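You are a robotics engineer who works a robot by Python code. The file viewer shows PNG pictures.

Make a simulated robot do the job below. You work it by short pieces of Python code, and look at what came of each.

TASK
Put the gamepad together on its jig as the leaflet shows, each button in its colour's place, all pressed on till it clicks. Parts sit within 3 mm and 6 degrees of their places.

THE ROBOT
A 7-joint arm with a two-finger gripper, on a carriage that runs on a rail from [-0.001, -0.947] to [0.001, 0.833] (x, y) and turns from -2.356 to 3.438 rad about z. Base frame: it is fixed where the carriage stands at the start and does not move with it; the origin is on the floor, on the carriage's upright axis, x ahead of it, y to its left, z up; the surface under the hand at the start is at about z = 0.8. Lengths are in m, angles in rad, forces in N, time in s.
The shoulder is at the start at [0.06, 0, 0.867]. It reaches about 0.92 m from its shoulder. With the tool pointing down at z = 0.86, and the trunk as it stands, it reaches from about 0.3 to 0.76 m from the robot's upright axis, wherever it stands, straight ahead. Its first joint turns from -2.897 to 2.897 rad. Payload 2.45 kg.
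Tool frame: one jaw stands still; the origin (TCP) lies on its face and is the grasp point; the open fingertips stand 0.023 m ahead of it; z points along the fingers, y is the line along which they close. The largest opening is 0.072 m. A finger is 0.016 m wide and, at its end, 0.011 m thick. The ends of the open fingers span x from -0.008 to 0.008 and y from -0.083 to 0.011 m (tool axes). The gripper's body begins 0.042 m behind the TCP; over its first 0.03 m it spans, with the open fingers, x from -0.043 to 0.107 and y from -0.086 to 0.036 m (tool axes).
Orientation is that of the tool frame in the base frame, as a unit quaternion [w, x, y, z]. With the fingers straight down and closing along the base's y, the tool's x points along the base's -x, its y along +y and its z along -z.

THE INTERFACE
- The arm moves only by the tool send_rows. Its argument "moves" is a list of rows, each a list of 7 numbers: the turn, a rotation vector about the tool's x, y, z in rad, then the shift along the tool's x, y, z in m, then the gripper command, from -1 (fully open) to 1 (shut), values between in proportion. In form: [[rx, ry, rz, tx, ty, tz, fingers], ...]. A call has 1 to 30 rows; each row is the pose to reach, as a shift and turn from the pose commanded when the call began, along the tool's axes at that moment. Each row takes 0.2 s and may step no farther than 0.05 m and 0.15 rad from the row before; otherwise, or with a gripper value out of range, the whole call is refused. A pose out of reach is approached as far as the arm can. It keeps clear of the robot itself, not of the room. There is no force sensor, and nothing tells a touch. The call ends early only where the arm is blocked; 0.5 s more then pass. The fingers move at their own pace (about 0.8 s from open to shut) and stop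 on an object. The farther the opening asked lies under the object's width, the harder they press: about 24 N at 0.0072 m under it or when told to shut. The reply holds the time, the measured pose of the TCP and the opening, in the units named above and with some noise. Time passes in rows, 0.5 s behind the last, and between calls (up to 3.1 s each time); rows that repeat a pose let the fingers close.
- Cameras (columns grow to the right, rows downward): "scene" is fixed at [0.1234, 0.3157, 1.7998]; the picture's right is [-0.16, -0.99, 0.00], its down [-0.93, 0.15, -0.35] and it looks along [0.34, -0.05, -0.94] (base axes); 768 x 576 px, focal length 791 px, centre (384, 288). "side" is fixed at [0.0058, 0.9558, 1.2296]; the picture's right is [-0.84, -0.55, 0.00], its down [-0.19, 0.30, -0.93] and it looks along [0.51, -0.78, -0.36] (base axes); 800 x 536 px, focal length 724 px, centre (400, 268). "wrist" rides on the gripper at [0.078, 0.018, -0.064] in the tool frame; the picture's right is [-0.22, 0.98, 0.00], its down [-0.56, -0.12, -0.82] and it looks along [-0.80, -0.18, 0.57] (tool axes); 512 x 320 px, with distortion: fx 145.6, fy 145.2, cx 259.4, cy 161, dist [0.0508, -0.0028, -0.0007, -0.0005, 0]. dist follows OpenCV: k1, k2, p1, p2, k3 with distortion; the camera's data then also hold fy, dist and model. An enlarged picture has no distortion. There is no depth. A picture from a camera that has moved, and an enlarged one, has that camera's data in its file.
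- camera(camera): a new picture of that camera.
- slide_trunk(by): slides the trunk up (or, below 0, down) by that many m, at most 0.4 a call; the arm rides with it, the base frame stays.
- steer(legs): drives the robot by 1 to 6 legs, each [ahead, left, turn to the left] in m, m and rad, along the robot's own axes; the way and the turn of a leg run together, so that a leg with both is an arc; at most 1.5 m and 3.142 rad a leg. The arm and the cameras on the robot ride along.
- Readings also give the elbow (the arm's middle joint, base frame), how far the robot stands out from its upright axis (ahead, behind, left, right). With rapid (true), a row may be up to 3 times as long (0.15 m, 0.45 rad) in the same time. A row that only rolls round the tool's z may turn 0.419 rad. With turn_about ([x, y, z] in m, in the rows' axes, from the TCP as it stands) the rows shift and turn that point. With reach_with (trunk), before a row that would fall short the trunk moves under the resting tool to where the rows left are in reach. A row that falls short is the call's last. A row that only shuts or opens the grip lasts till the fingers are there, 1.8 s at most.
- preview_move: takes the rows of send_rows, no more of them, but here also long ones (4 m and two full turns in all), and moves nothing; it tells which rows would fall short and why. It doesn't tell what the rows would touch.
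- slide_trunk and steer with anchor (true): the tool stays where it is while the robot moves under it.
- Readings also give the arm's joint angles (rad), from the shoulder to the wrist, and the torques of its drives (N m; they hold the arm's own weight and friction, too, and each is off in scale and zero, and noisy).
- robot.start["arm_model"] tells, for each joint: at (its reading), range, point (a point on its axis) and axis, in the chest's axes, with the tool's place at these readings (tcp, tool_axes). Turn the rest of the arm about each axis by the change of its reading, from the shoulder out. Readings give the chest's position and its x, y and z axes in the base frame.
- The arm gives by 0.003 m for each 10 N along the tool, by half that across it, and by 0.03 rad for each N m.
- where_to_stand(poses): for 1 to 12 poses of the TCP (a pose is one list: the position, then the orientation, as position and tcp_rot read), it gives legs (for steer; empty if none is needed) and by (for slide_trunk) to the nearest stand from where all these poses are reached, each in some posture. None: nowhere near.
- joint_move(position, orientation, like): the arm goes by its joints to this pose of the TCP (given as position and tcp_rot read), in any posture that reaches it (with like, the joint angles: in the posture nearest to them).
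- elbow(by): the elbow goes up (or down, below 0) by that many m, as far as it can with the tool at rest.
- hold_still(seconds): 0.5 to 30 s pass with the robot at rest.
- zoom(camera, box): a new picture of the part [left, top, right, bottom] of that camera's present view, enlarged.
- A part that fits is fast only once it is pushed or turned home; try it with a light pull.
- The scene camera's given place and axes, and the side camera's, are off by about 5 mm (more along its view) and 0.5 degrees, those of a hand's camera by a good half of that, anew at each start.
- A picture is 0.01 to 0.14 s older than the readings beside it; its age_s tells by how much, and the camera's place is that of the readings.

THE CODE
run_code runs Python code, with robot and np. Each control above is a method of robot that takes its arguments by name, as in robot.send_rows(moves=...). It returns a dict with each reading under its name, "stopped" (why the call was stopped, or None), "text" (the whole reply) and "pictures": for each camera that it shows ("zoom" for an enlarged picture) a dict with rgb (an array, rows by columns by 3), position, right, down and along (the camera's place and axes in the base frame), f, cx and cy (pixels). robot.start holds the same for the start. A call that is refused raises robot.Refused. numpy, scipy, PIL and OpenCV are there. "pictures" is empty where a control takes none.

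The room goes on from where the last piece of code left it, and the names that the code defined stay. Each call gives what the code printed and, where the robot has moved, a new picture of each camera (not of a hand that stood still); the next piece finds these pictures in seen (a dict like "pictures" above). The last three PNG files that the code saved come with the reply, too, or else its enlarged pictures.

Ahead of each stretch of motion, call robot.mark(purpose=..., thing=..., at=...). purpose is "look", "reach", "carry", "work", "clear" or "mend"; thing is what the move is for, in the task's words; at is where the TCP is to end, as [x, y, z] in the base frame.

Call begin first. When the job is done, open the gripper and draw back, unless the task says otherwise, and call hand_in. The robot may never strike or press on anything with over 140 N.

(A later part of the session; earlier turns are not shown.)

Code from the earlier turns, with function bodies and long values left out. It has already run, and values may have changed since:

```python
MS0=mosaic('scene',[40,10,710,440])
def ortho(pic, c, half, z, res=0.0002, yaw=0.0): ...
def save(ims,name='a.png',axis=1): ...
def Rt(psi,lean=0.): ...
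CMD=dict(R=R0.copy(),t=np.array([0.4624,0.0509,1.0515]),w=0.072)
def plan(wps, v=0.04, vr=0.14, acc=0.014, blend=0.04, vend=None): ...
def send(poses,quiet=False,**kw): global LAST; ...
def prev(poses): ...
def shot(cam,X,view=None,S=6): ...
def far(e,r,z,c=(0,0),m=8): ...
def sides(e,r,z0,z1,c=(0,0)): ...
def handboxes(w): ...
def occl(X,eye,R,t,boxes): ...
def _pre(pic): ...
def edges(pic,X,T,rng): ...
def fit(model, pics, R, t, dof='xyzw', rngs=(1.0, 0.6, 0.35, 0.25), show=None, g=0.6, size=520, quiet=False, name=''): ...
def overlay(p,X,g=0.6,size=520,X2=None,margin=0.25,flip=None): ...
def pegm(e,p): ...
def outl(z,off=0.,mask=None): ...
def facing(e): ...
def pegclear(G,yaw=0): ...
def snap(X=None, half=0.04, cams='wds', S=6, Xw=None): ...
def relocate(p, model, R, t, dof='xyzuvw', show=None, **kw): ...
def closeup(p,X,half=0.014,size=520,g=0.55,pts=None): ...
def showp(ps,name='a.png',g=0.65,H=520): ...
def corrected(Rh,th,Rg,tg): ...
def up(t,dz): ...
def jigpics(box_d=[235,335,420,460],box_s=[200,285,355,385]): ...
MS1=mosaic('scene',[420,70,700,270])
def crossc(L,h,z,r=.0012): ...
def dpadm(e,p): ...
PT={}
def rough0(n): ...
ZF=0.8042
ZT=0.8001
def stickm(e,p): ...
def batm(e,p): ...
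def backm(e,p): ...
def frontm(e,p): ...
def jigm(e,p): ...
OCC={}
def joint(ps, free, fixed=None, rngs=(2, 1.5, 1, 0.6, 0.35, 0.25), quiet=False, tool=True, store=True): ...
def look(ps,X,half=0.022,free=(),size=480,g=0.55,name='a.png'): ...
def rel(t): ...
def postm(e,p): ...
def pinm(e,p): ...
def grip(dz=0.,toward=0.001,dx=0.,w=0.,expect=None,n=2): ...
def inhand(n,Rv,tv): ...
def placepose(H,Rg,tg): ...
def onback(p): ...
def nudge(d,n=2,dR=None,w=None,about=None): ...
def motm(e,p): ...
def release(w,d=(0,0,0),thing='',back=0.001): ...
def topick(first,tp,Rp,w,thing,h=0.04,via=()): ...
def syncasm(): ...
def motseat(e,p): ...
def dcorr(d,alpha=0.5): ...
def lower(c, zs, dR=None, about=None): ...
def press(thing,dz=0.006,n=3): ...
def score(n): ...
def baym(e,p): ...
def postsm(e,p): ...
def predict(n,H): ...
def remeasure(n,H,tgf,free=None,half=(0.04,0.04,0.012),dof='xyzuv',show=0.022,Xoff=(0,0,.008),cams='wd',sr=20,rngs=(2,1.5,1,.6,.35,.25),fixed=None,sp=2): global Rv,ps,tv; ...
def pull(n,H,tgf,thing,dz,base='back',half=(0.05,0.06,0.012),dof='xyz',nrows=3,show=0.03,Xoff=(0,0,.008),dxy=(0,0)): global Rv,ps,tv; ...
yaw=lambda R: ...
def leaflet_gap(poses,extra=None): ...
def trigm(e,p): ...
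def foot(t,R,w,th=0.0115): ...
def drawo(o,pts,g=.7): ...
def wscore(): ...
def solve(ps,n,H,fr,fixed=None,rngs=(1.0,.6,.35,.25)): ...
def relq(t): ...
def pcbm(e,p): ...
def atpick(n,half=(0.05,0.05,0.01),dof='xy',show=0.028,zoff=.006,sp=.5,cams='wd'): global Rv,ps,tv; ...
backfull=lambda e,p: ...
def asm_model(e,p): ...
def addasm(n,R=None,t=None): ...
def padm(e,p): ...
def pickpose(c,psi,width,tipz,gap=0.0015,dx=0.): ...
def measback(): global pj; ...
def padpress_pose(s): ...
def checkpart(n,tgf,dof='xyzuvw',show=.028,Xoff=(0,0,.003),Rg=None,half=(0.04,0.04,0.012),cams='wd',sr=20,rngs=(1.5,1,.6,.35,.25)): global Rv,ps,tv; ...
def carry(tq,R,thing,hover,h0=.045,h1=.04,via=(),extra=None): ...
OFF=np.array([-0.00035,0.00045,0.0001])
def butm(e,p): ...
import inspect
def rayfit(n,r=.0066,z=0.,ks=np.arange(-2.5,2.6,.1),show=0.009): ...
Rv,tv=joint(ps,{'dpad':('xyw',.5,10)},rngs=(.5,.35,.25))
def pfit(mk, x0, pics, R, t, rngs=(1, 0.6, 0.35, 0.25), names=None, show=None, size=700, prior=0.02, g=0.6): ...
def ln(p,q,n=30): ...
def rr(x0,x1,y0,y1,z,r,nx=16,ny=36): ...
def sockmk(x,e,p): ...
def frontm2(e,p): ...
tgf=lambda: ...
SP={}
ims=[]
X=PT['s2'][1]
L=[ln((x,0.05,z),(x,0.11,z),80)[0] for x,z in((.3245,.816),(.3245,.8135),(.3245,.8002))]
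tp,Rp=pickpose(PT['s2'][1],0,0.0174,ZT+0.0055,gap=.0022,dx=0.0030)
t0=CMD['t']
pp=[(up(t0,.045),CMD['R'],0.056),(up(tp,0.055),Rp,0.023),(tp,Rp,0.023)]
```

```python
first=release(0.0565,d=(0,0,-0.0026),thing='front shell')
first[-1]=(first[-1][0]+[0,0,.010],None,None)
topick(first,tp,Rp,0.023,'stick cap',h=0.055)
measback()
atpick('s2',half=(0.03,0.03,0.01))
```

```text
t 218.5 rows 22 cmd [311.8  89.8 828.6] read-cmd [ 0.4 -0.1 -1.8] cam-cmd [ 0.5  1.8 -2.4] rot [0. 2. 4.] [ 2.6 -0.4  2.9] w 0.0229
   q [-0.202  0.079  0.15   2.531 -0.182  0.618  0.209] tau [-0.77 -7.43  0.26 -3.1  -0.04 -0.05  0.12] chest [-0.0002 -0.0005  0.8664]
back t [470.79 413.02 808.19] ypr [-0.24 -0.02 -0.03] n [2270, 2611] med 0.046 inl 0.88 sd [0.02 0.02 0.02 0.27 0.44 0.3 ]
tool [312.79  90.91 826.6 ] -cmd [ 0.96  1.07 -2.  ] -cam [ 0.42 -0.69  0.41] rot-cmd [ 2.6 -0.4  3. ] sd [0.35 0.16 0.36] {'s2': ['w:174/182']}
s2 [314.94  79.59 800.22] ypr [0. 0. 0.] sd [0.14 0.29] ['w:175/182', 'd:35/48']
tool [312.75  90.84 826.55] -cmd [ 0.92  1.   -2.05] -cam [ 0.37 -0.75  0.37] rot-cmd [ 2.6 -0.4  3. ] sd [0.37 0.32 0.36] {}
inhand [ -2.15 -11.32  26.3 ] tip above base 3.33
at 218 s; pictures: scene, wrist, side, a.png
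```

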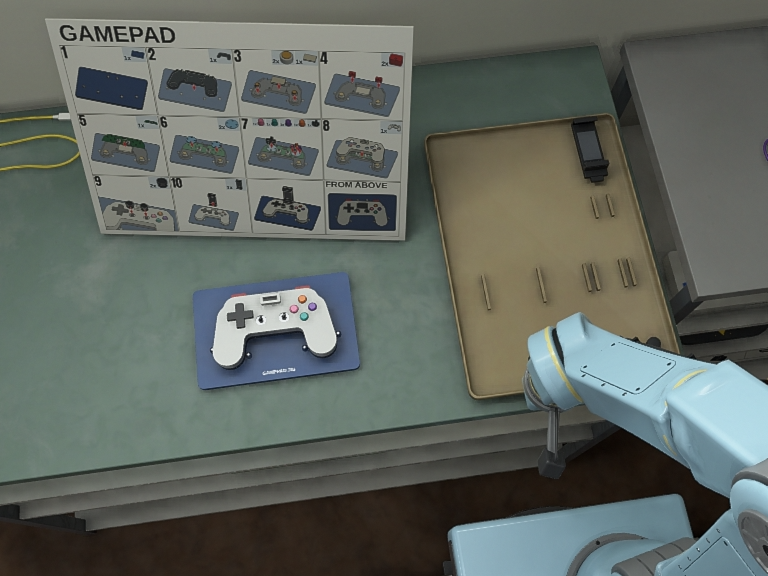

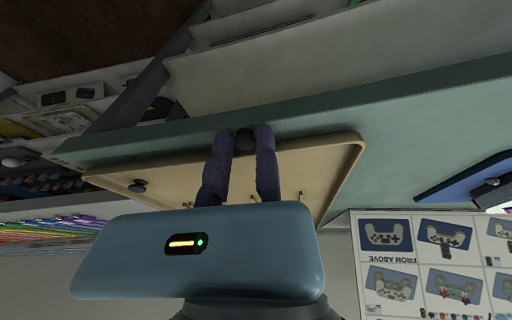

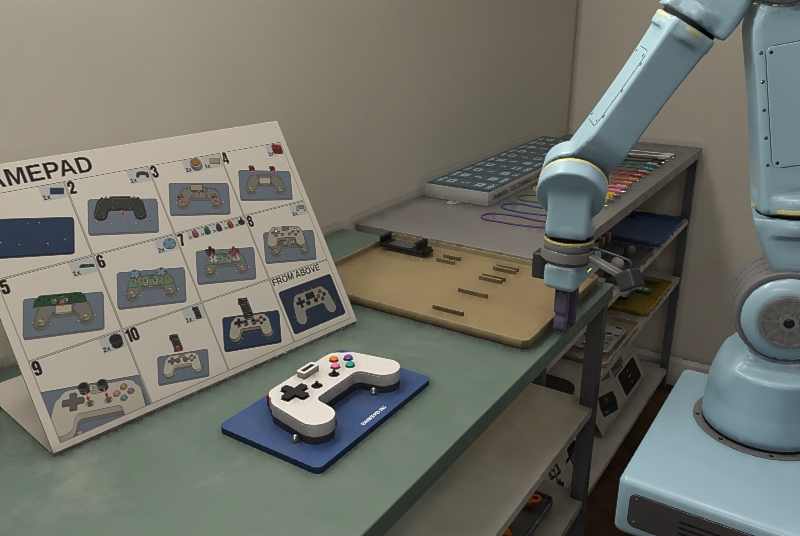

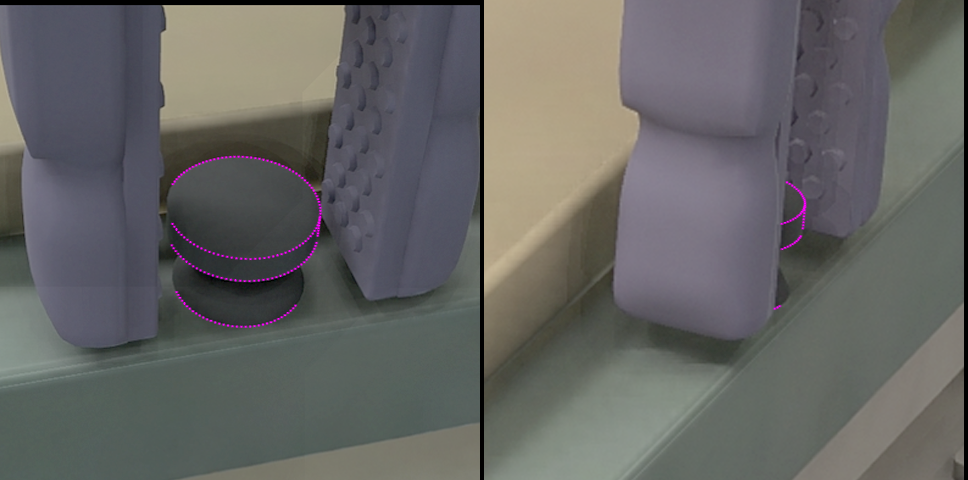

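```python
grip(dz=0.0020,toward=0.0025,expect=0.0174)
n='s2'; SZ=0.0243
H=(Rt(0).T,np.array([-2.1,-8.0,28.5])/1000)
tgf=lambda:onback((-.009,.015,SZ))
R=Rt(0); tq=tgf()-R@H[1]-OFF; t0=CMD['t']; hover=0.0072
robot.mark(purpose='carry',thing='stick cap',at=list(tq))
ps_=plan([(t0+[-.0012,0,.004],None,None),(t0+[-.003,0,.062],None,None),(up(tq,.042),R,None),(up(tq,hover+.010),None,None),(up(tq,hover+.0022),None,None)],blend=[.002,.025,.02,.002],vend=0.005)
ps_+=[(up(tq,hover+z),R,CMD['w']) for z in(.001,0)]
assert leaflet_gap(ps_)>0.015
send(ps_)
d,H=remeasure(n,H,tgf,dof='xyz')
print((tv-CMD['t'])*1000)
```

```text
t 219.5 rows 3 cmd [311.8  87.3 830.6] read-cmd [ 1.   0.9 -0.8] cam-cmd [ 1.2  1.2 -0.9] rot [0. 2. 4.] [1.9 0.3 4.4] w 0.0157
   q [-0.194  0.07   0.145  2.527 -0.182  0.634  0.19 ] tau [-0.48 -7.78  0.12 -3.23  0.    0.05  0.09] chest [-0.0002 -0.0005  0.8664]
t 223.7 rows 20 cmd [460.1 435.6 868.1] read-cmd [-0.8  0.4 -0.1] cam-cmd [ 0.2 -0.1 -0.3] rot [0. 2. 4.] [0.  1.  2.4] w 0.0157
   q [-0.654  0.691  0.3    1.354 -0.585  1.328  0.604] tau [ -0.74 -23.1    1.97  -4.84   0.05   0.04   0.11] chest [-0.0002 -0.0005  0.8661]
s2 [461.95 428.13 838.18] ypr [0.21 0.05 0.  ] sd [0.23 0.19 0.23] ['w:111/116', 'd:61/74']
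back [470.75 412.98 808.19] ypr [-0.27 -0.02 -0.03] sd [0.03 0.03 0.59] ['w:1208/1529', 'd:1378/1727']
tool [459.33 435.98 868.3 ] -cmd [-0.76  0.36  0.22] -cam [-0.94  0.48  0.48] rot-cmd [0.2 0.8 4. ] sd [0.07 0.06 0.08] {'jig': ['w:122/269']}
OFF [0.13 0.09 5.7 ] inhand [-2.61 -7.86 30.11]
[-0.7574  0.3606  0.219 ]
at 224 s; pictures: scene, wrist, side, a.png
```

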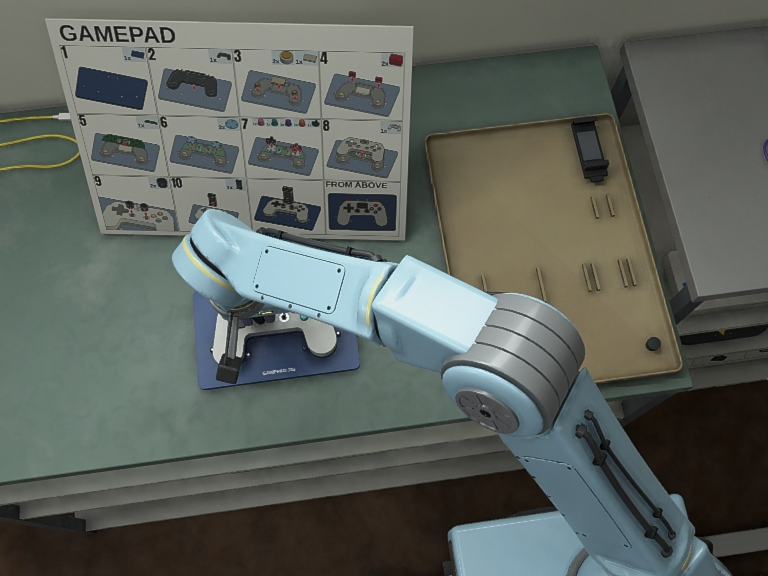

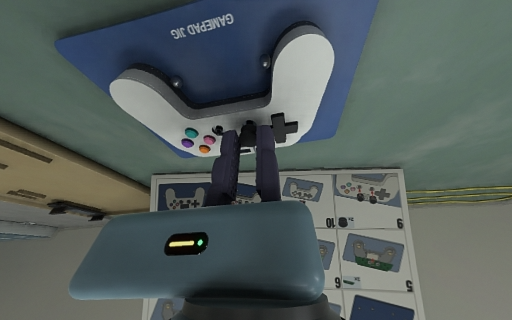

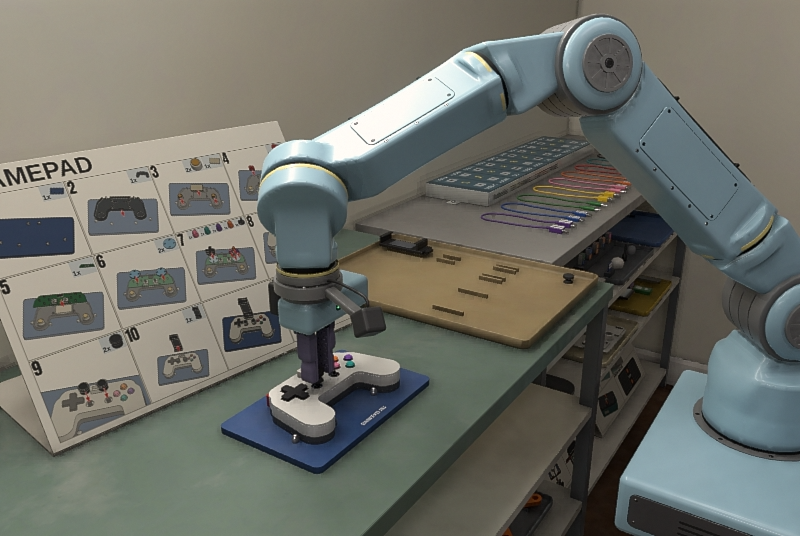

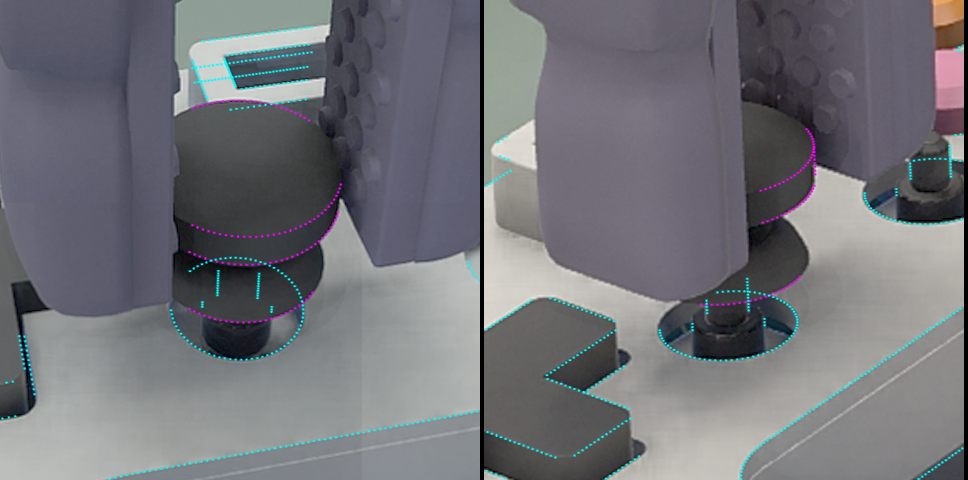

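```python
OCC['s2']=OCC['s1']=[((-.006,.006),(-.006,.006),(.008,.0115)),((-.008,.008),(-.003,.003),(.008,.0115)),((-.003,.003),(-.008,.008),(.008,.0115)),((-.0055,.0055),(-.0055,.0055),(0,.002)),((-.0072,.0072),(-.003,.003),(0,.0005)),((-.003,.003),(-.0072,.0072),(0,.0005))]
c=dcorr(d,0.3); print(c*1000)
lower(c,[-1.0,-3.0,-5.5])
d,H=remeasure(n,H,tgf,dof='xyzuv')
print((tv-CMD['t'])*1000)
```

```text
[-0.2527 -0.1214 -5.6651]
t 224.5 rows 3 cmd [459.8 435.5 862.6] read-cmd [-1.5 -1.5  0.4] cam-cmd [-0.8 -0.7  1.6] rot [2. 0. 4.] [1.6 0.1 2.3] w 0.0157
   q [-0.653  0.695  0.3    1.367 -0.579  1.309  0.611] tau [  0.02 -20.28   1.54  -3.88   0.06   0.12   0.13] chest [-0.0003 -0.0006  0.8662]
s2 [461.72 427.51 833.59] ypr [ 0.24 -0.22 -0.41] sd [ 0.26  0.27  0.24 15.3  10.35] ['w:109/115', 'd:70/74']
back [470.75 412.99 808.19] ypr [-0.27 -0.02 -0.03] sd [0.03 0.03 0.6 ] ['w:1188/1437', 'd:1277/1591']
tool [459.01 435.48 863.68] -cmd [-0.83 -0.01  1.11] -cam [-0.03  0.7  -0.48] rot-cmd [0.8 0.  5.2] sd [0.07 0.06 0.08] {'jig': ['w:122/264']}
OFF [-0.1  -0.53  1.11] inhand [-2.67 -8.01 30.09]
[-0.8302 -0.0112  1.1054]
at 225 s; pictures: scene, wrist, side, a.png
```

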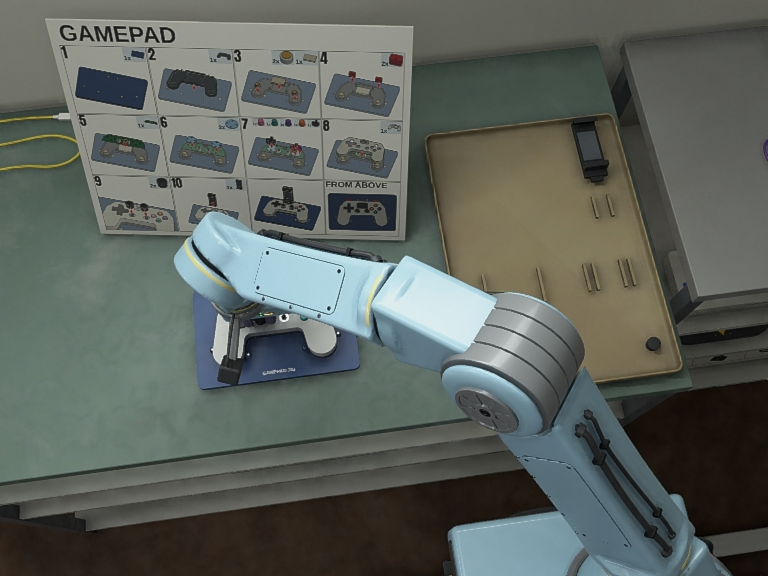

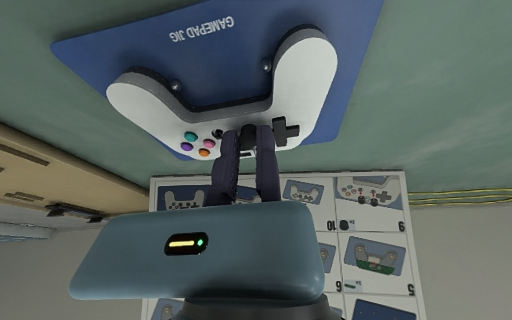

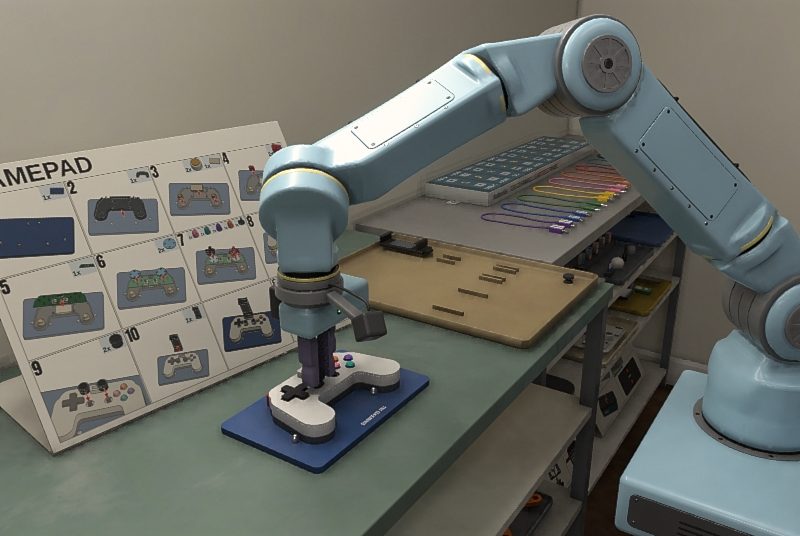

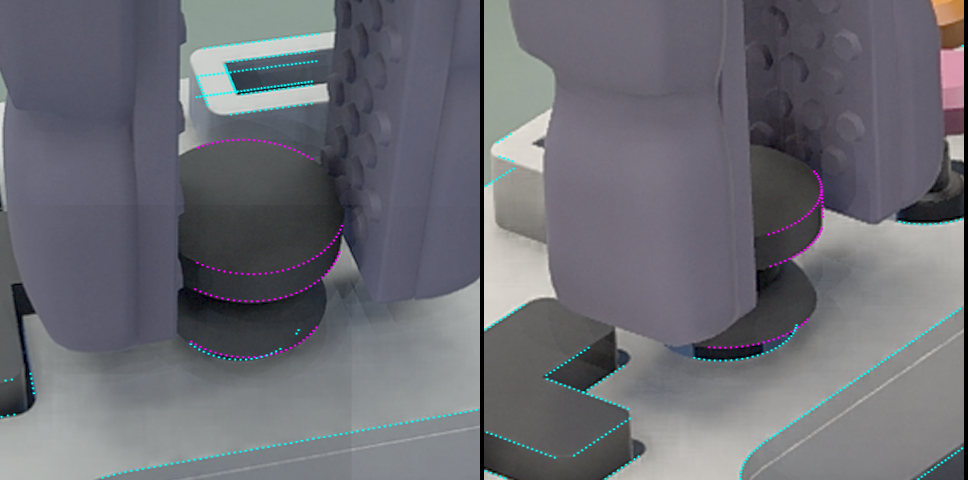

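```python
robot.mark(purpose='work',thing='stick cap',at=list(up(CMD['t'],-.006)))
nudge([0.0001,0.0003,-0.0058],n=3)
d,H=remeasure(n,H,tgf,dof='xyzuv')
print((tv-CMD['t'])*1000)
```

```text
t 225.3 rows 3 cmd [459.9 435.8 856.8] read-cmd [ 0.5 -0.6  4.9] cam-cmd [ 0.7 -0.4  5.9] rot [ 2. -6.  4.] [ 1.2 -3.5  4.5] w 0.0157
   q [-0.654  0.696  0.298  1.367 -0.579  1.304  0.614] tau [ -0.7  -14.6    0.73  -2.39  -0.06   0.09   0.1 ] chest [-0.0006 -0.0008  0.8663]
s2 [461.83 427.87 832.38] ypr [ 0.23 -0.31 -0.5 ] sd [ 0.26  0.27  0.24 15.43 10.43] ['w:109/116', 'd:68/74']
back [470.74 412.95 808.19] ypr [-0.25 -0.02 -0.03] sd [0.03 0.03 0.6 ] ['w:1191/1426', 'd:1269/1574']
tool [459.08 435.76 862.5 ] -cmd [-0.86 -0.03  5.72] -cam [-1.52  0.33 -0.15] rot-cmd [ 1.9 -4.   5.3] sd [0.07 0.05 0.08] {'jig': ['w:137/278']}
OFF [ 0.04 -0.13 -0.1 ] inhand [-2.59 -7.96 30.12]
[-0.8571 -0.0307  5.7244]
at 225 s; pictures: scene, wrist, side, a.png
```

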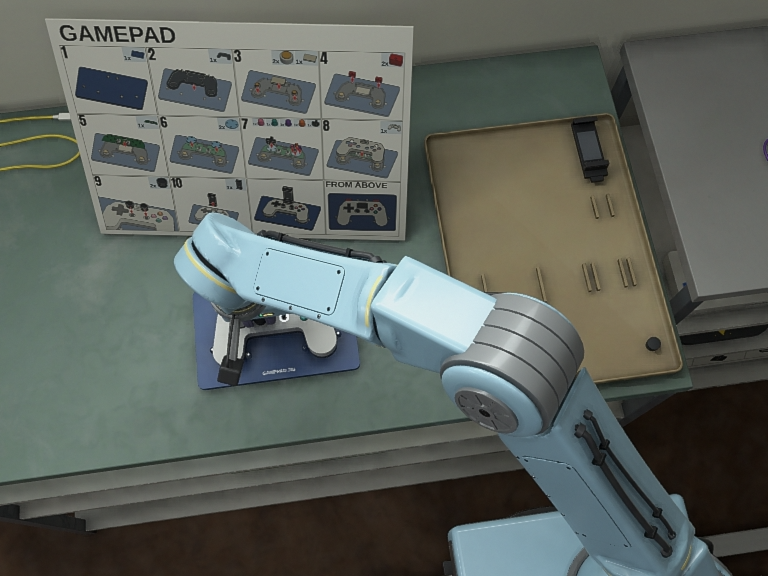

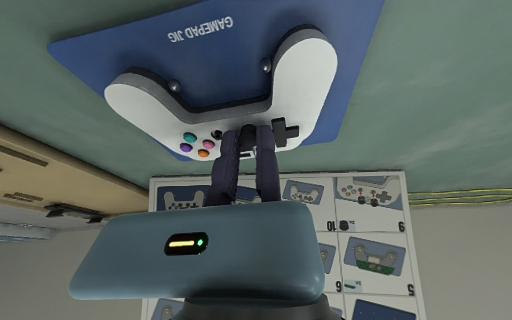

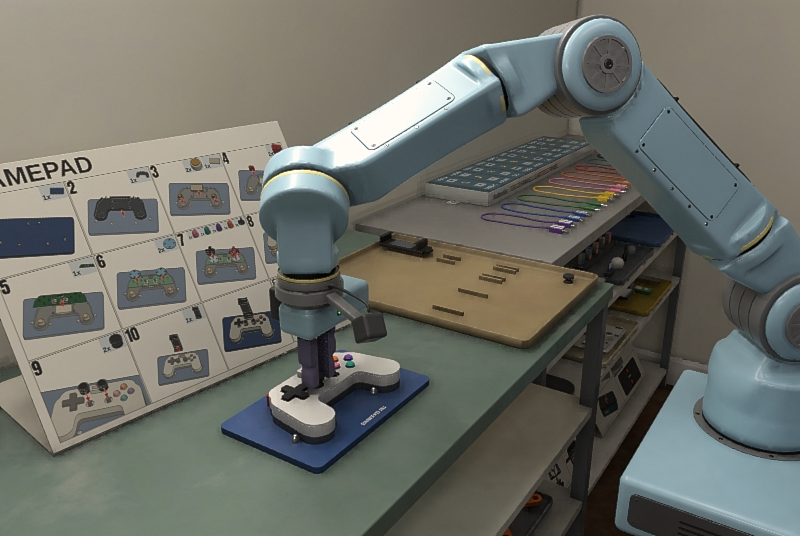

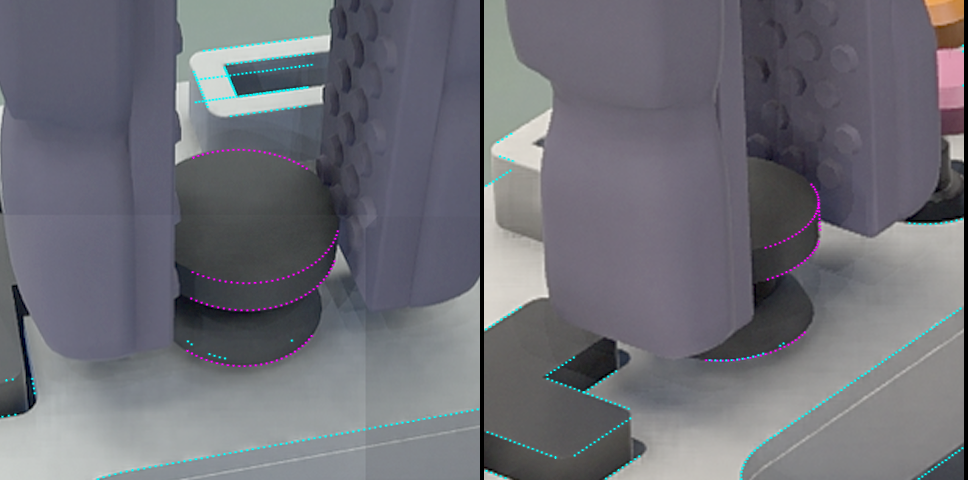

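```python
SZ=0.0242
pull(n,H,tgf,'stick cap',(tv[2]-CMD['t'][2])+0.0023)
```

```text
t 226.2 rows 3 cmd [459.9 435.8 864.8] read-cmd [ 0.3 -0.7 -0.1] cam-cmd [-0.4  0.2 -0.4] rot [2. 4. 2.] [0.7 4.1 3.3] w 0.0157
   q [-0.653  0.696  0.3    1.36  -0.578  1.318  0.606] tau [  0.71 -24.09   1.74  -5.71  -0.32  -0.25   0.04] chest [0.0001 0.0002 0.8648]
s2 [462.16 427.68 833.37] ypr [ 0.14  0.21 -0.57] sd [0.23 0.2  0.24] ['w:110/116', 'd:69/75']
back [470.72 412.82 808.91] ypr [-0.27  0.75  0.21] sd [0.05 0.05 0.04 0.4  0.76 0.57] ['w:1511/1842', 'd:1302/1620']
tool [459.66 435.62 863.54] -cmd [-0.28 -0.18 -1.26] -cam [ 0.17 -0.38 -0.83] rot-cmd [0.7 5.4 3.7] sd [0.05 0.06 0.05] {'jig': ['w:360/662']}
hand rose 1.04 part rose 1.0 part-seat before [ 0.04 -0.13 -0.  ] after [ 0.05 -0.09  0.09]
at 226 s; pictures: scene, wrist, side, a.png
```

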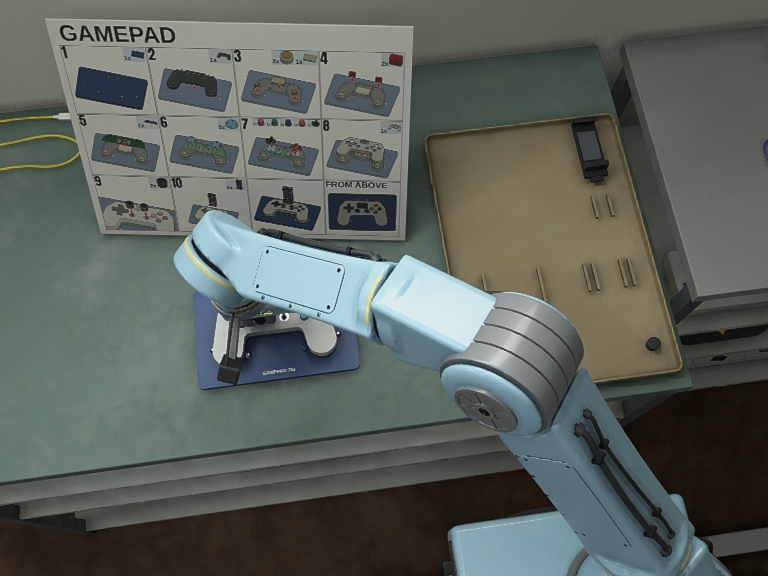

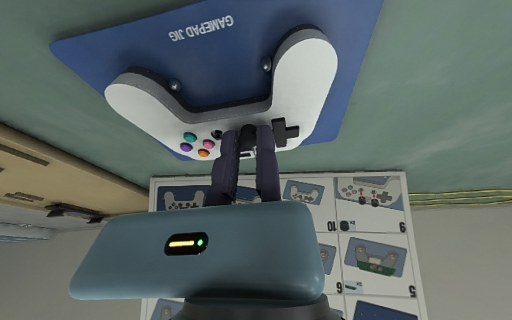

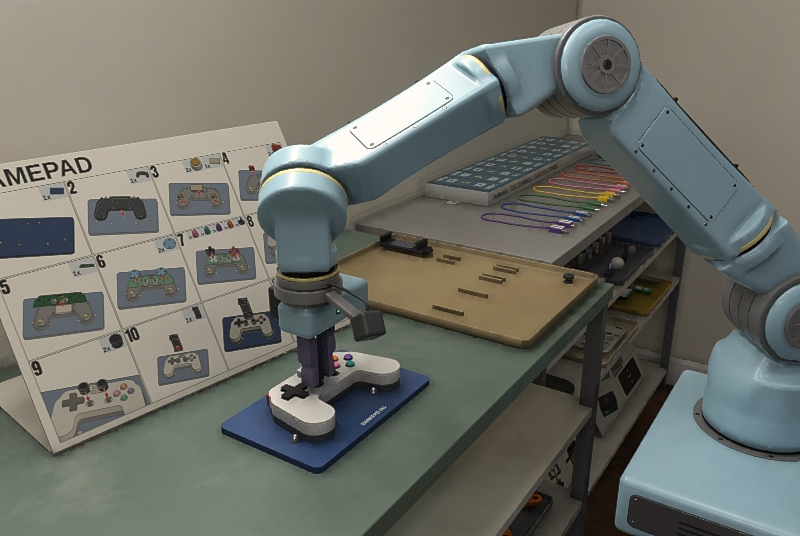

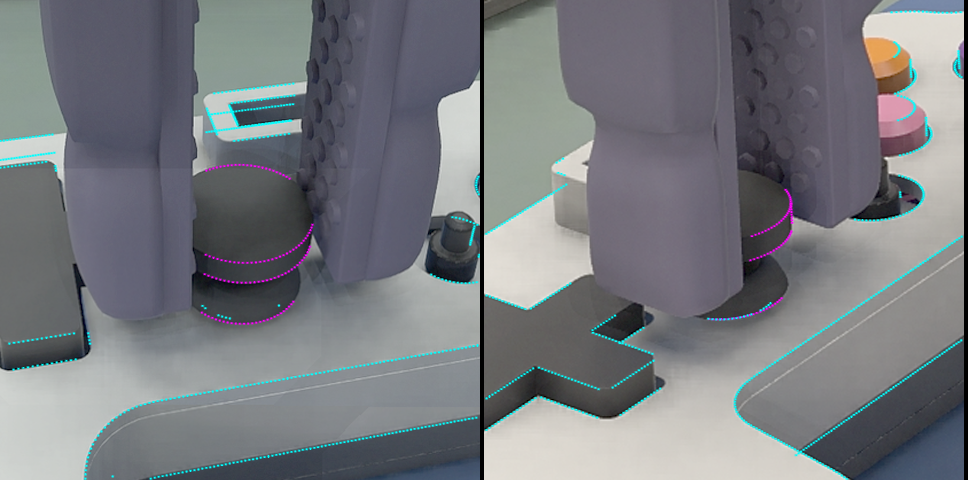

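```python
addasm('s2',np.eye(3),(-.009,.015,SZ)); syncasm()
tp,Rp=pickpose(PT['s1'][1],75,0.0174,ZF+0.0058,gap=.0022)
first=release(0.0215,d=(0,0,-0.0023),thing='stick cap')
topick(first,tp,Rp,0.023,'stick cap',h=0.05)
measback()
atpick('s1',half=(0.03,0.03,0.01))
```

```text
t 232.1 rows 24 cmd [355.1 -72.  833. ] read-cmd [ 0.9 -1.2 -1.2] cam-cmd [ 2.  -0.6  1.9] rot [-2.8  0.4  2.4] [-0.6  0.7  1.2] w 0.022
   q [ 0.4    0.138  0.171  2.417 -0.22   0.682 -1.679] tau [-0.48 -9.52  0.14 -3.47  0.08 -0.19  0.12] chest [0.0002 0.0002 0.865 ]
back t [470.68 412.37 808.18] ypr [-0.35 -0.01 -0.03] n [2385, 2720] med 0.046 inl 0.88 sd [0.02 0.02 0.02 0.27 0.44 0.3 ]
tool [356.3  -71.26 832.83] -cmd [ 1.2   0.75 -0.17] -cam [-0.81  1.38 -2.1 ] rot-cmd [-0.6  0.6  1.2] sd [0.24 0.3  0.38] {'s1': ['w:174/174']}
s1 [365.9  -74.14 804.27] ypr [0. 0. 0.] sd [0.13 0.15] ['w:173/173', 'd:107/142']
tool [356.45 -71.16 832.7 ] -cmd [ 1.35  0.85 -0.3 ] -cam [-0.66  1.48 -2.24] rot-cmd [-0.6  0.6  1.2] sd [0.26 0.33 0.38] {}
inhand [ 0.42 -9.91 28.42] tip above base 5.43
at 232 s; pictures: scene, wrist, side, a.png
```

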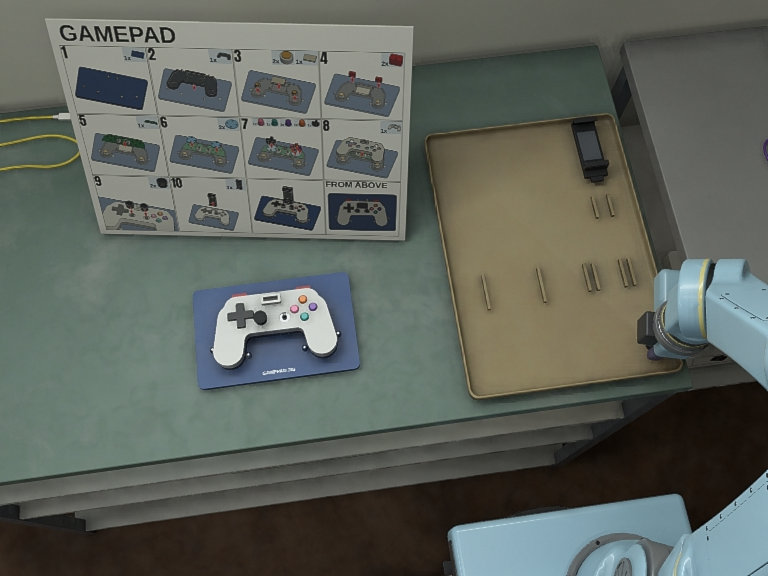

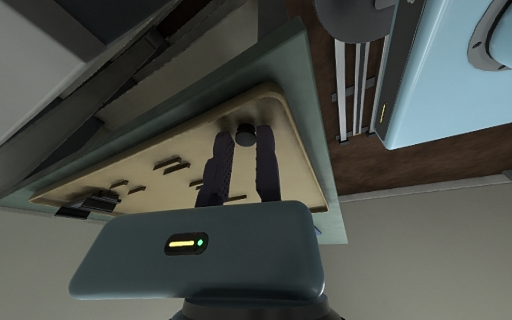

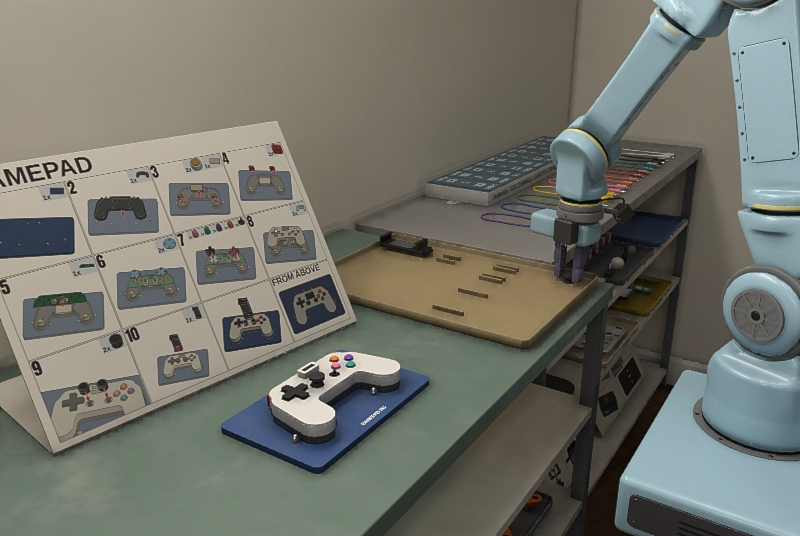

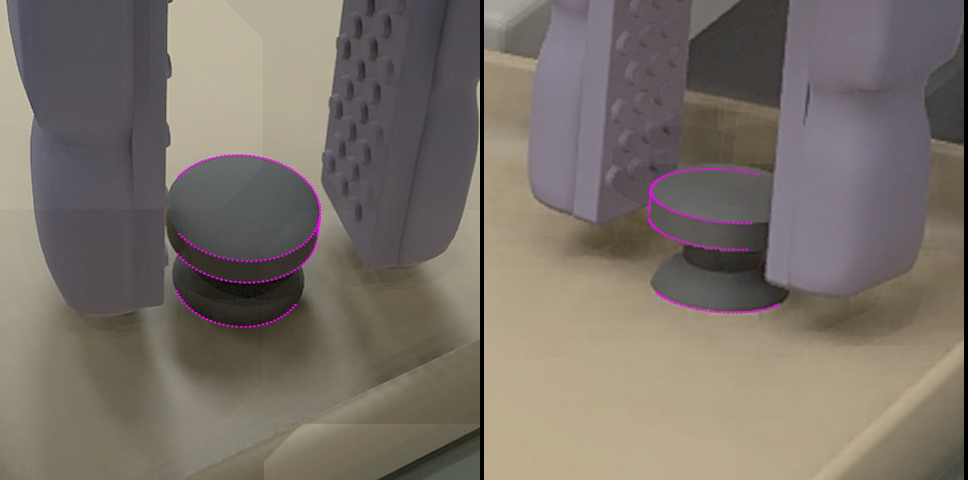

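```python
grip(dz=0.0003,toward=0.0011,expect=0.0174)
n='s1'
H=(Rt(75).T,np.array([0.3,-7.9,28.8])/1000)
tgf=lambda:onback((-.009,-.015,SZ))
R=Rt(53); tq=tgf()-R@H[1]-OFF
carry(tq,R,'stick cap',0.0078,h0=.055,h1=.045)
d,H=remeasure(n,H,tgf,dof='xyz')
print((tv-CMD['t'])*1000)
```

```text
t 233.0 rows 3 cmd [356.2 -72.3 833.3] read-cmd [-0.3 -0.8 -1.4] cam-cmd [ 0.9 -0.3  1.8] rot [-2.8  0.4  2.4] [-0.7  0.4  1.1] w 0.0161
   q [ 0.4    0.138  0.171  2.417 -0.22   0.682 -1.679] tau [-0.41 -9.46  0.22 -3.54  0.05 -0.09  0.1 ] chest [0.0001 0.0002 0.865 ]
t 237.6 rows 22 cmd [455.8 402.  868.9] read-cmd [0.7 0.5 1.2] cam-cmd [ 0.2 -0.2  0.7] rot [-1.8  3.6  5.8] [-0.6  5.3  4.9] w 0.0161
   q [-0.517  0.646  0.44   1.48  -0.648  1.278 -0.269] tau [ -0.19 -21.1    2.61  -4.87  -0.07  -0.07   0.1 ] chest [ 0.0002 -0.0003  0.8668]
s1 [462.42 397.08 839.85] ypr [-21.67   0.33  -0.21] sd [0.12 0.08 0.09] ['w:115/132', 'd:51/58']
back [470.68 412.36 808.18] ypr [-0.36 -0.01 -0.03] sd [0.03 0.03 0.62] ['w:1429/1599', 'd:1612/1990']
tool [456.1  401.64 869.15] -cmd [ 0.3  -0.34  0.26] -cam [ 0.1  -0.12 -0.4 ] rot-cmd [-1.4  7.3  6.1] sd [0.06 0.05 0.06] {'jig': ['w:256/391']}
OFF [ 0.84 -0.35  7.46] inhand [-0.27 -7.94 29.26]
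[ 0.2956 -0.3422  0.262 ]
at 238 s; pictures: scene, wrist, side, a.png
```

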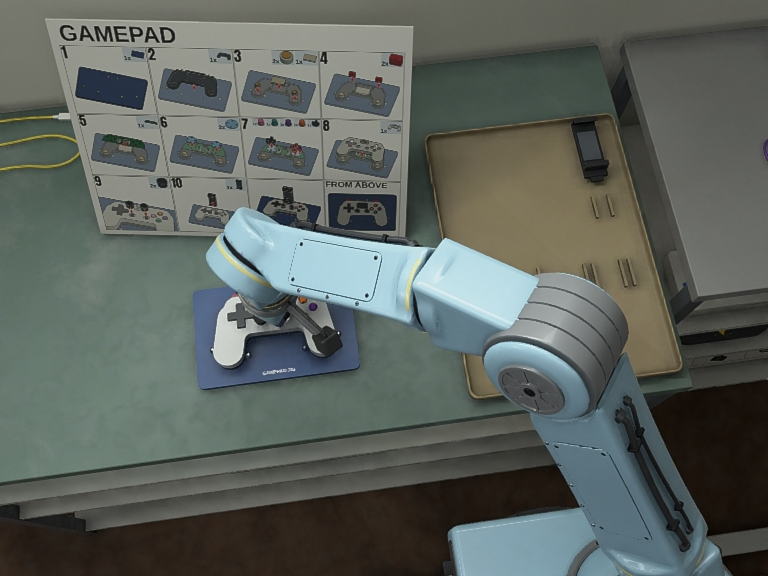

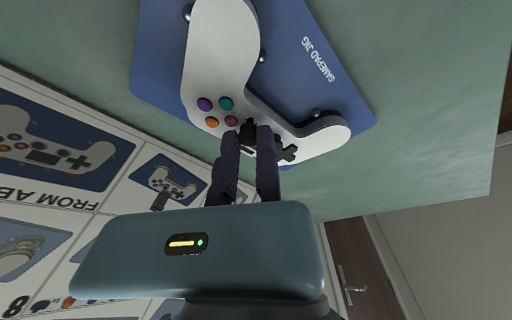

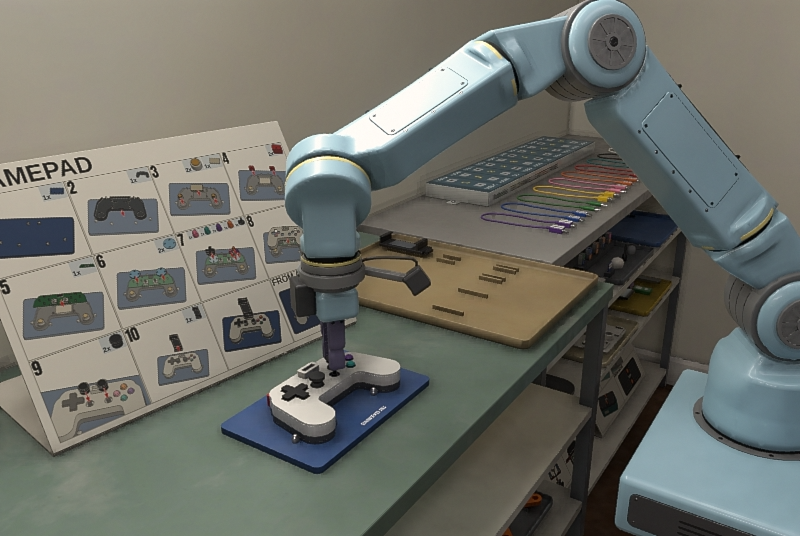

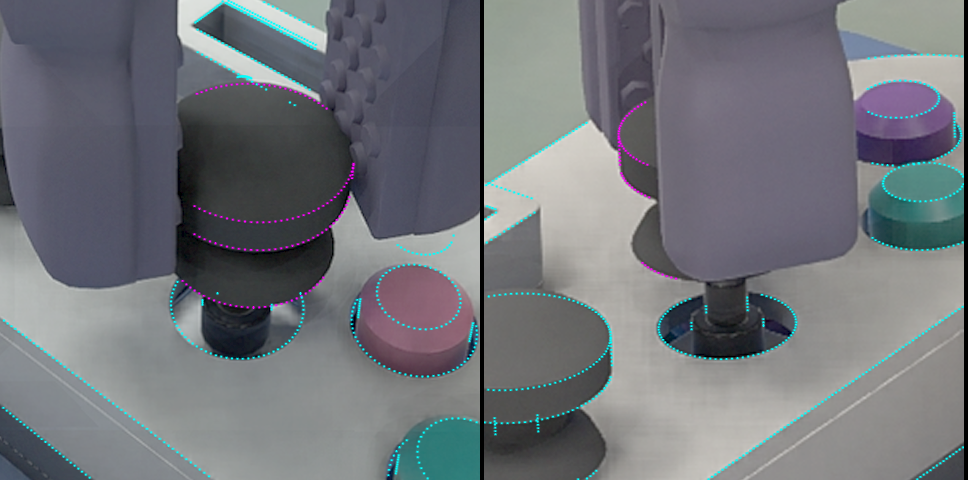

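```python
c=dcorr(d,0.5); print(c*1000)
lower(c,[-1.0,-2.6,-4.8,-7.2])
d,H=remeasure(n,H,tgf,dof='xyz')
print((tv-CMD['t'])*1000)
```

```text
[-0.5197 -0.0484 -7.3817]
t 239.0 rows 4 cmd [455.3 401.9 861.7] read-cmd [-1.1 -1.4  0.9] cam-cmd [-0.4 -0.2 -0. ] rot [ 0.9 -6.3  4.1] [ 0.8 -5.1  3.8] w 0.0161
   q [-0.52   0.648  0.438  1.497 -0.646  1.246 -0.246] tau [ -1.61 -18.89   2.93  -3.18   0.42   0.33   0.13] chest [ 0.0001 -0.0004  0.8669]
s1 [461.07 397.26 833.46] ypr [-21.76  -0.22   0.08] sd [0.12 0.09 0.1 ] ['w:100/127', 'd:53/60']
back [470.67 412.35 808.18] ypr [-0.38 -0.01 -0.03] sd [0.03 0.03 0.65] ['w:1283/1506', 'd:1520/1910']
tool [454.42 401.8  862.72] -cmd [-0.87 -0.13  1.03] -cam [-0.51  0.12  1.06] rot-cmd [-0.5 -2.4  4.9] sd [0.06 0.05 0.06] {'jig': ['w:175/397']}
OFF [-0.5  -0.16  1.07] inhand [-0.3  -7.98 29.27]
[-0.8693 -0.1335  1.0286]
at 239 s; pictures: scene, wrist, side, a.png
```

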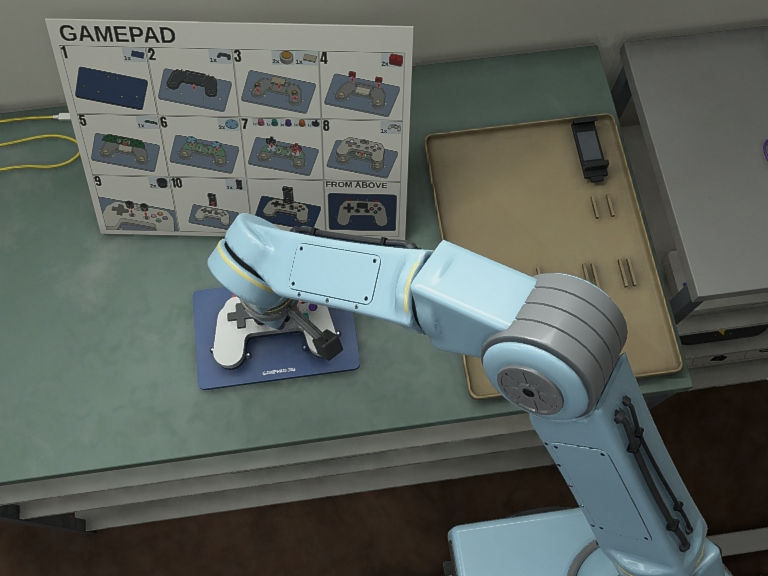

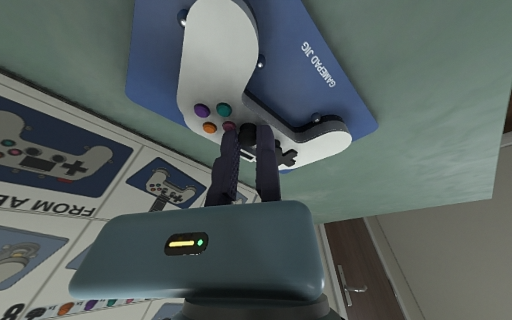

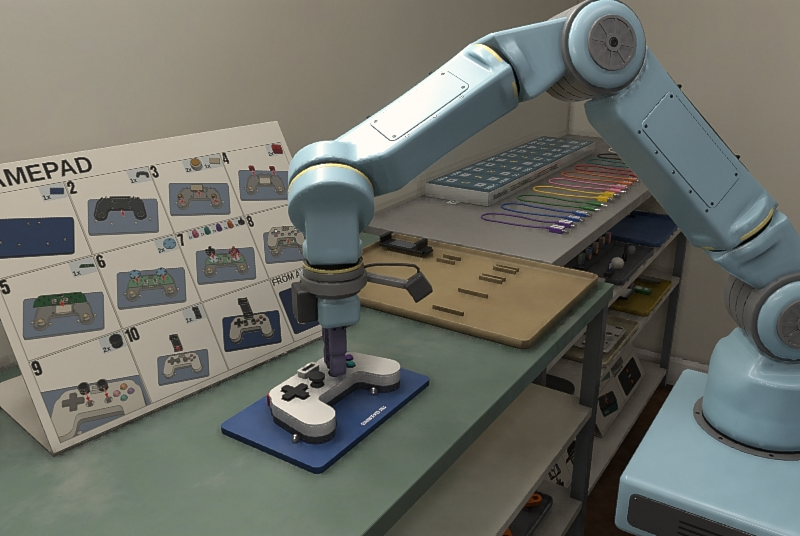

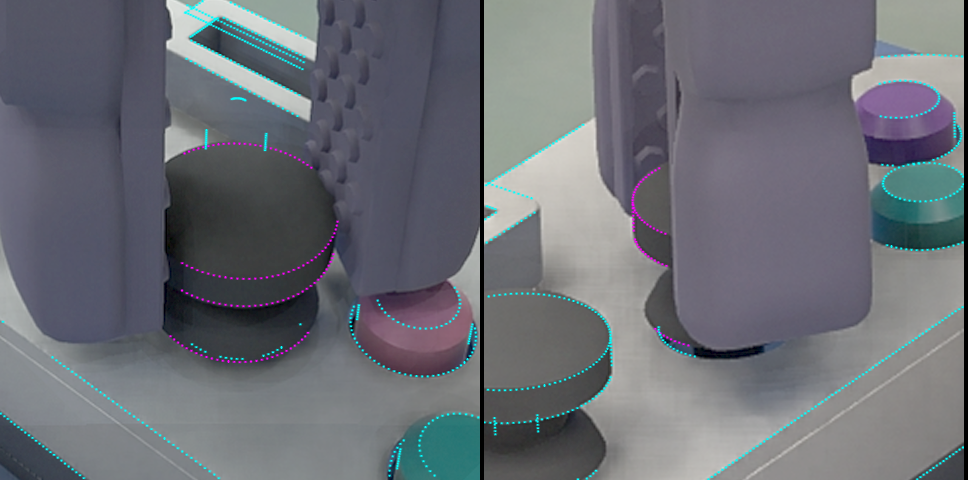

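```python
robot.mark(purpose='work',thing='stick cap',at=list(up(CMD['t'],-.006)))
nudge([0.0003,0.0001,-0.0059],n=3)
d,H=remeasure(n,H,tgf,dof='xyz')
print((tv-CMD['t'])*1000)
```

```text
t 239.8 rows 3 cmd [455.6 402.  855.8] read-cmd [-0.1 -1.   5.7] cam-cmd [-0.4  1.6  5.6] rot [-1.8 -0.9  4.1] [-2.3 -1.   2.3] w 0.0161
   q [-0.524  0.653  0.435  1.492 -0.648  1.25  -0.246] tau [ -1.74 -14.08   1.88  -2.51   0.12  -0.63   0.1 ] chest [-0.0009 -0.0001  0.8676]
s1 [461.6  397.48 832.38] ypr [-21.87  -0.18  -0.07] sd [0.12 0.09 0.09] ['w:125/127', 'd:58/59']
back [470.69 412.42 808.18] ypr [-0.36 -0.01 -0.03] sd [0.03 0.03 0.64] ['w:1341/1512', 'd:1519/1901']
tool [455.03 402.09 861.64] -cmd [-0.56  0.05  5.86] -cam [-0.11 -1.51  0.3 ] rot-cmd [-2.8 -0.5  3.3] sd [0.06 0.04 0.05] {'jig': ['w:175/392']}
OFF [ 0.01 -0.   -0.  ] inhand [-0.31 -7.95 29.27]
[-0.5572  0.0505  5.8551]
at 240 s; pictures: scene, wrist, side, a.png
```

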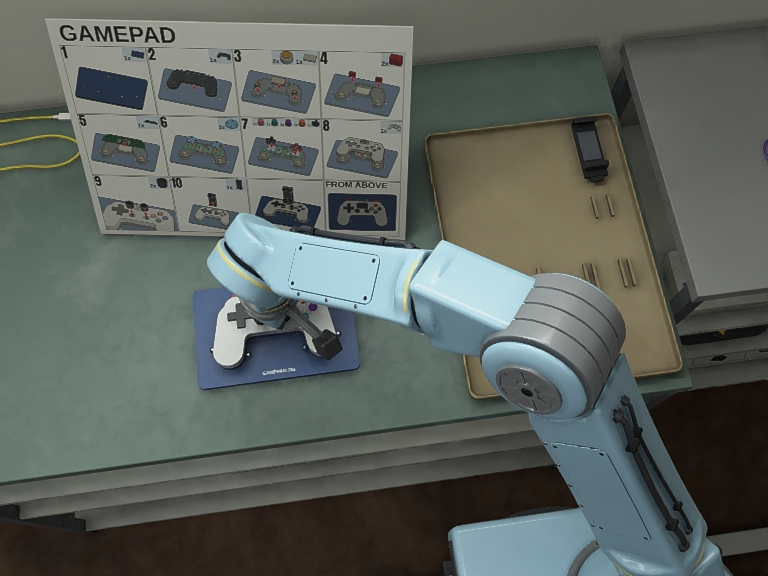

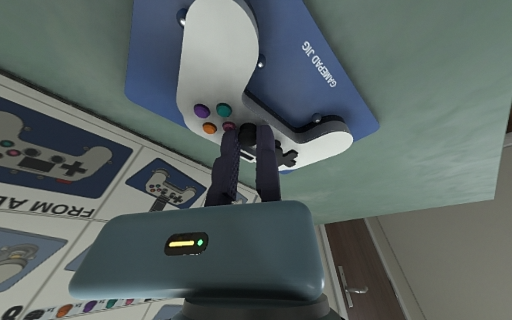

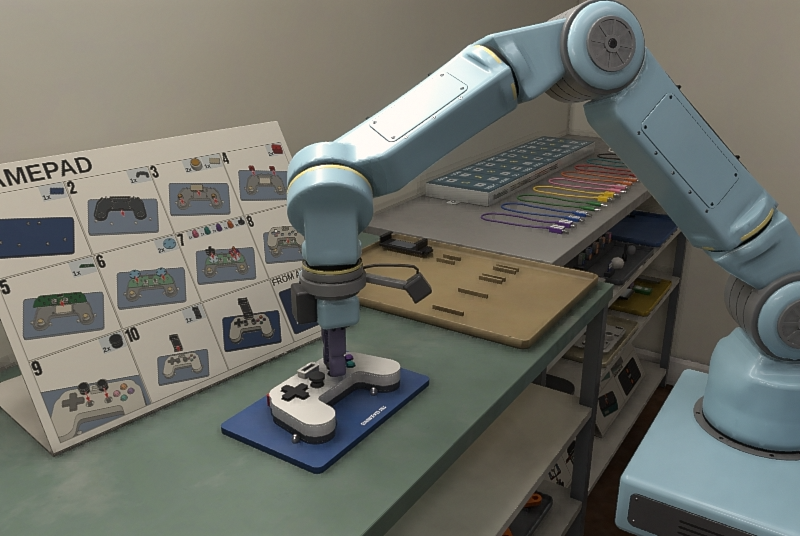

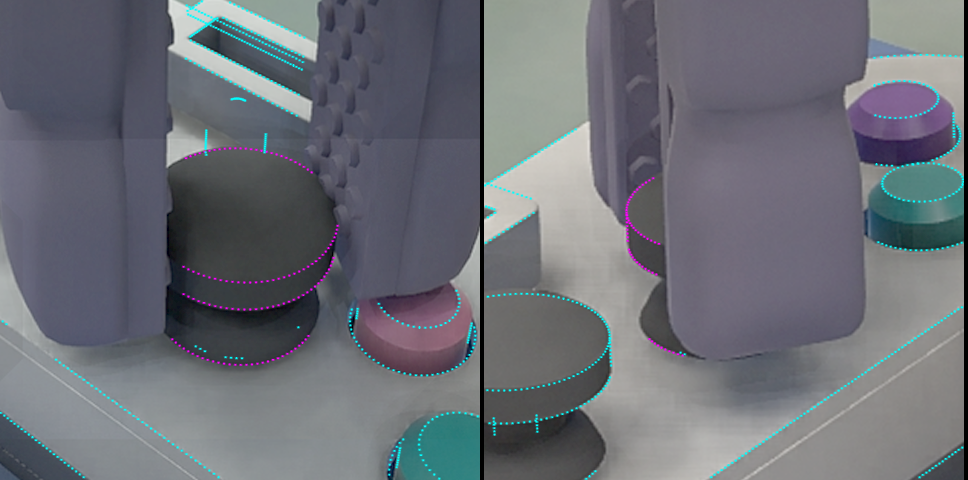

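```python
pull(n,H,tgf,'stick cap',(tv[2]-CMD['t'][2])+0.0023)
XC=np.array([0.655,-0.056,0.82])
CS=shot('scene',XC); CD=shot('side',XC)
save([closeup(CS,XC,0.062,980,0.5),closeup(CD,XC,0.062,980,0.5)],'a.png')
```

```text
t 240.7 rows 3 cmd [455.6 402.  863.9] read-cmd [0.8 1.7 1.9] cam-cmd [-0.4 -0.3 -0.1] rot [-0.9  1.8  6.7] [-2.8  2.9  3.3] w 0.0161
   q [-0.522  0.651  0.436  1.485 -0.646  1.262 -0.257] tau [ -0.44 -22.43   2.77  -5.33  -0.22  -0.04   0.06] chest [-0.0009 -0.0004  0.8673]
s1 [461.78 398.65 834.86] ypr [-21.78   0.06  -0.12] sd [0.12 0.09 0.09] ['w:125/127', 'd:58/60']
back [470.77 413.48 810.52] ypr [-0.21  0.05 -0.36] sd [0.04 0.05 0.04 0.46 0.75 0.63] ['w:1527/1754', 'd:1550/1908']
tool [455.31 403.22 864.15] -cmd [-0.28  1.19  0.21] -cam [0.16 1.5  0.27] rot-cmd [-1.8  4.   5.6] sd [0.04 0.05 0.04] {'jig': ['w:348/729']}
hand rose 2.51 part rose 2.48 part-seat before [ 0.01 -0.   -0.  ] after [ 0.04 -0.01  0.04]
at 241 s; pictures: scene, wrist, side, a.png
```

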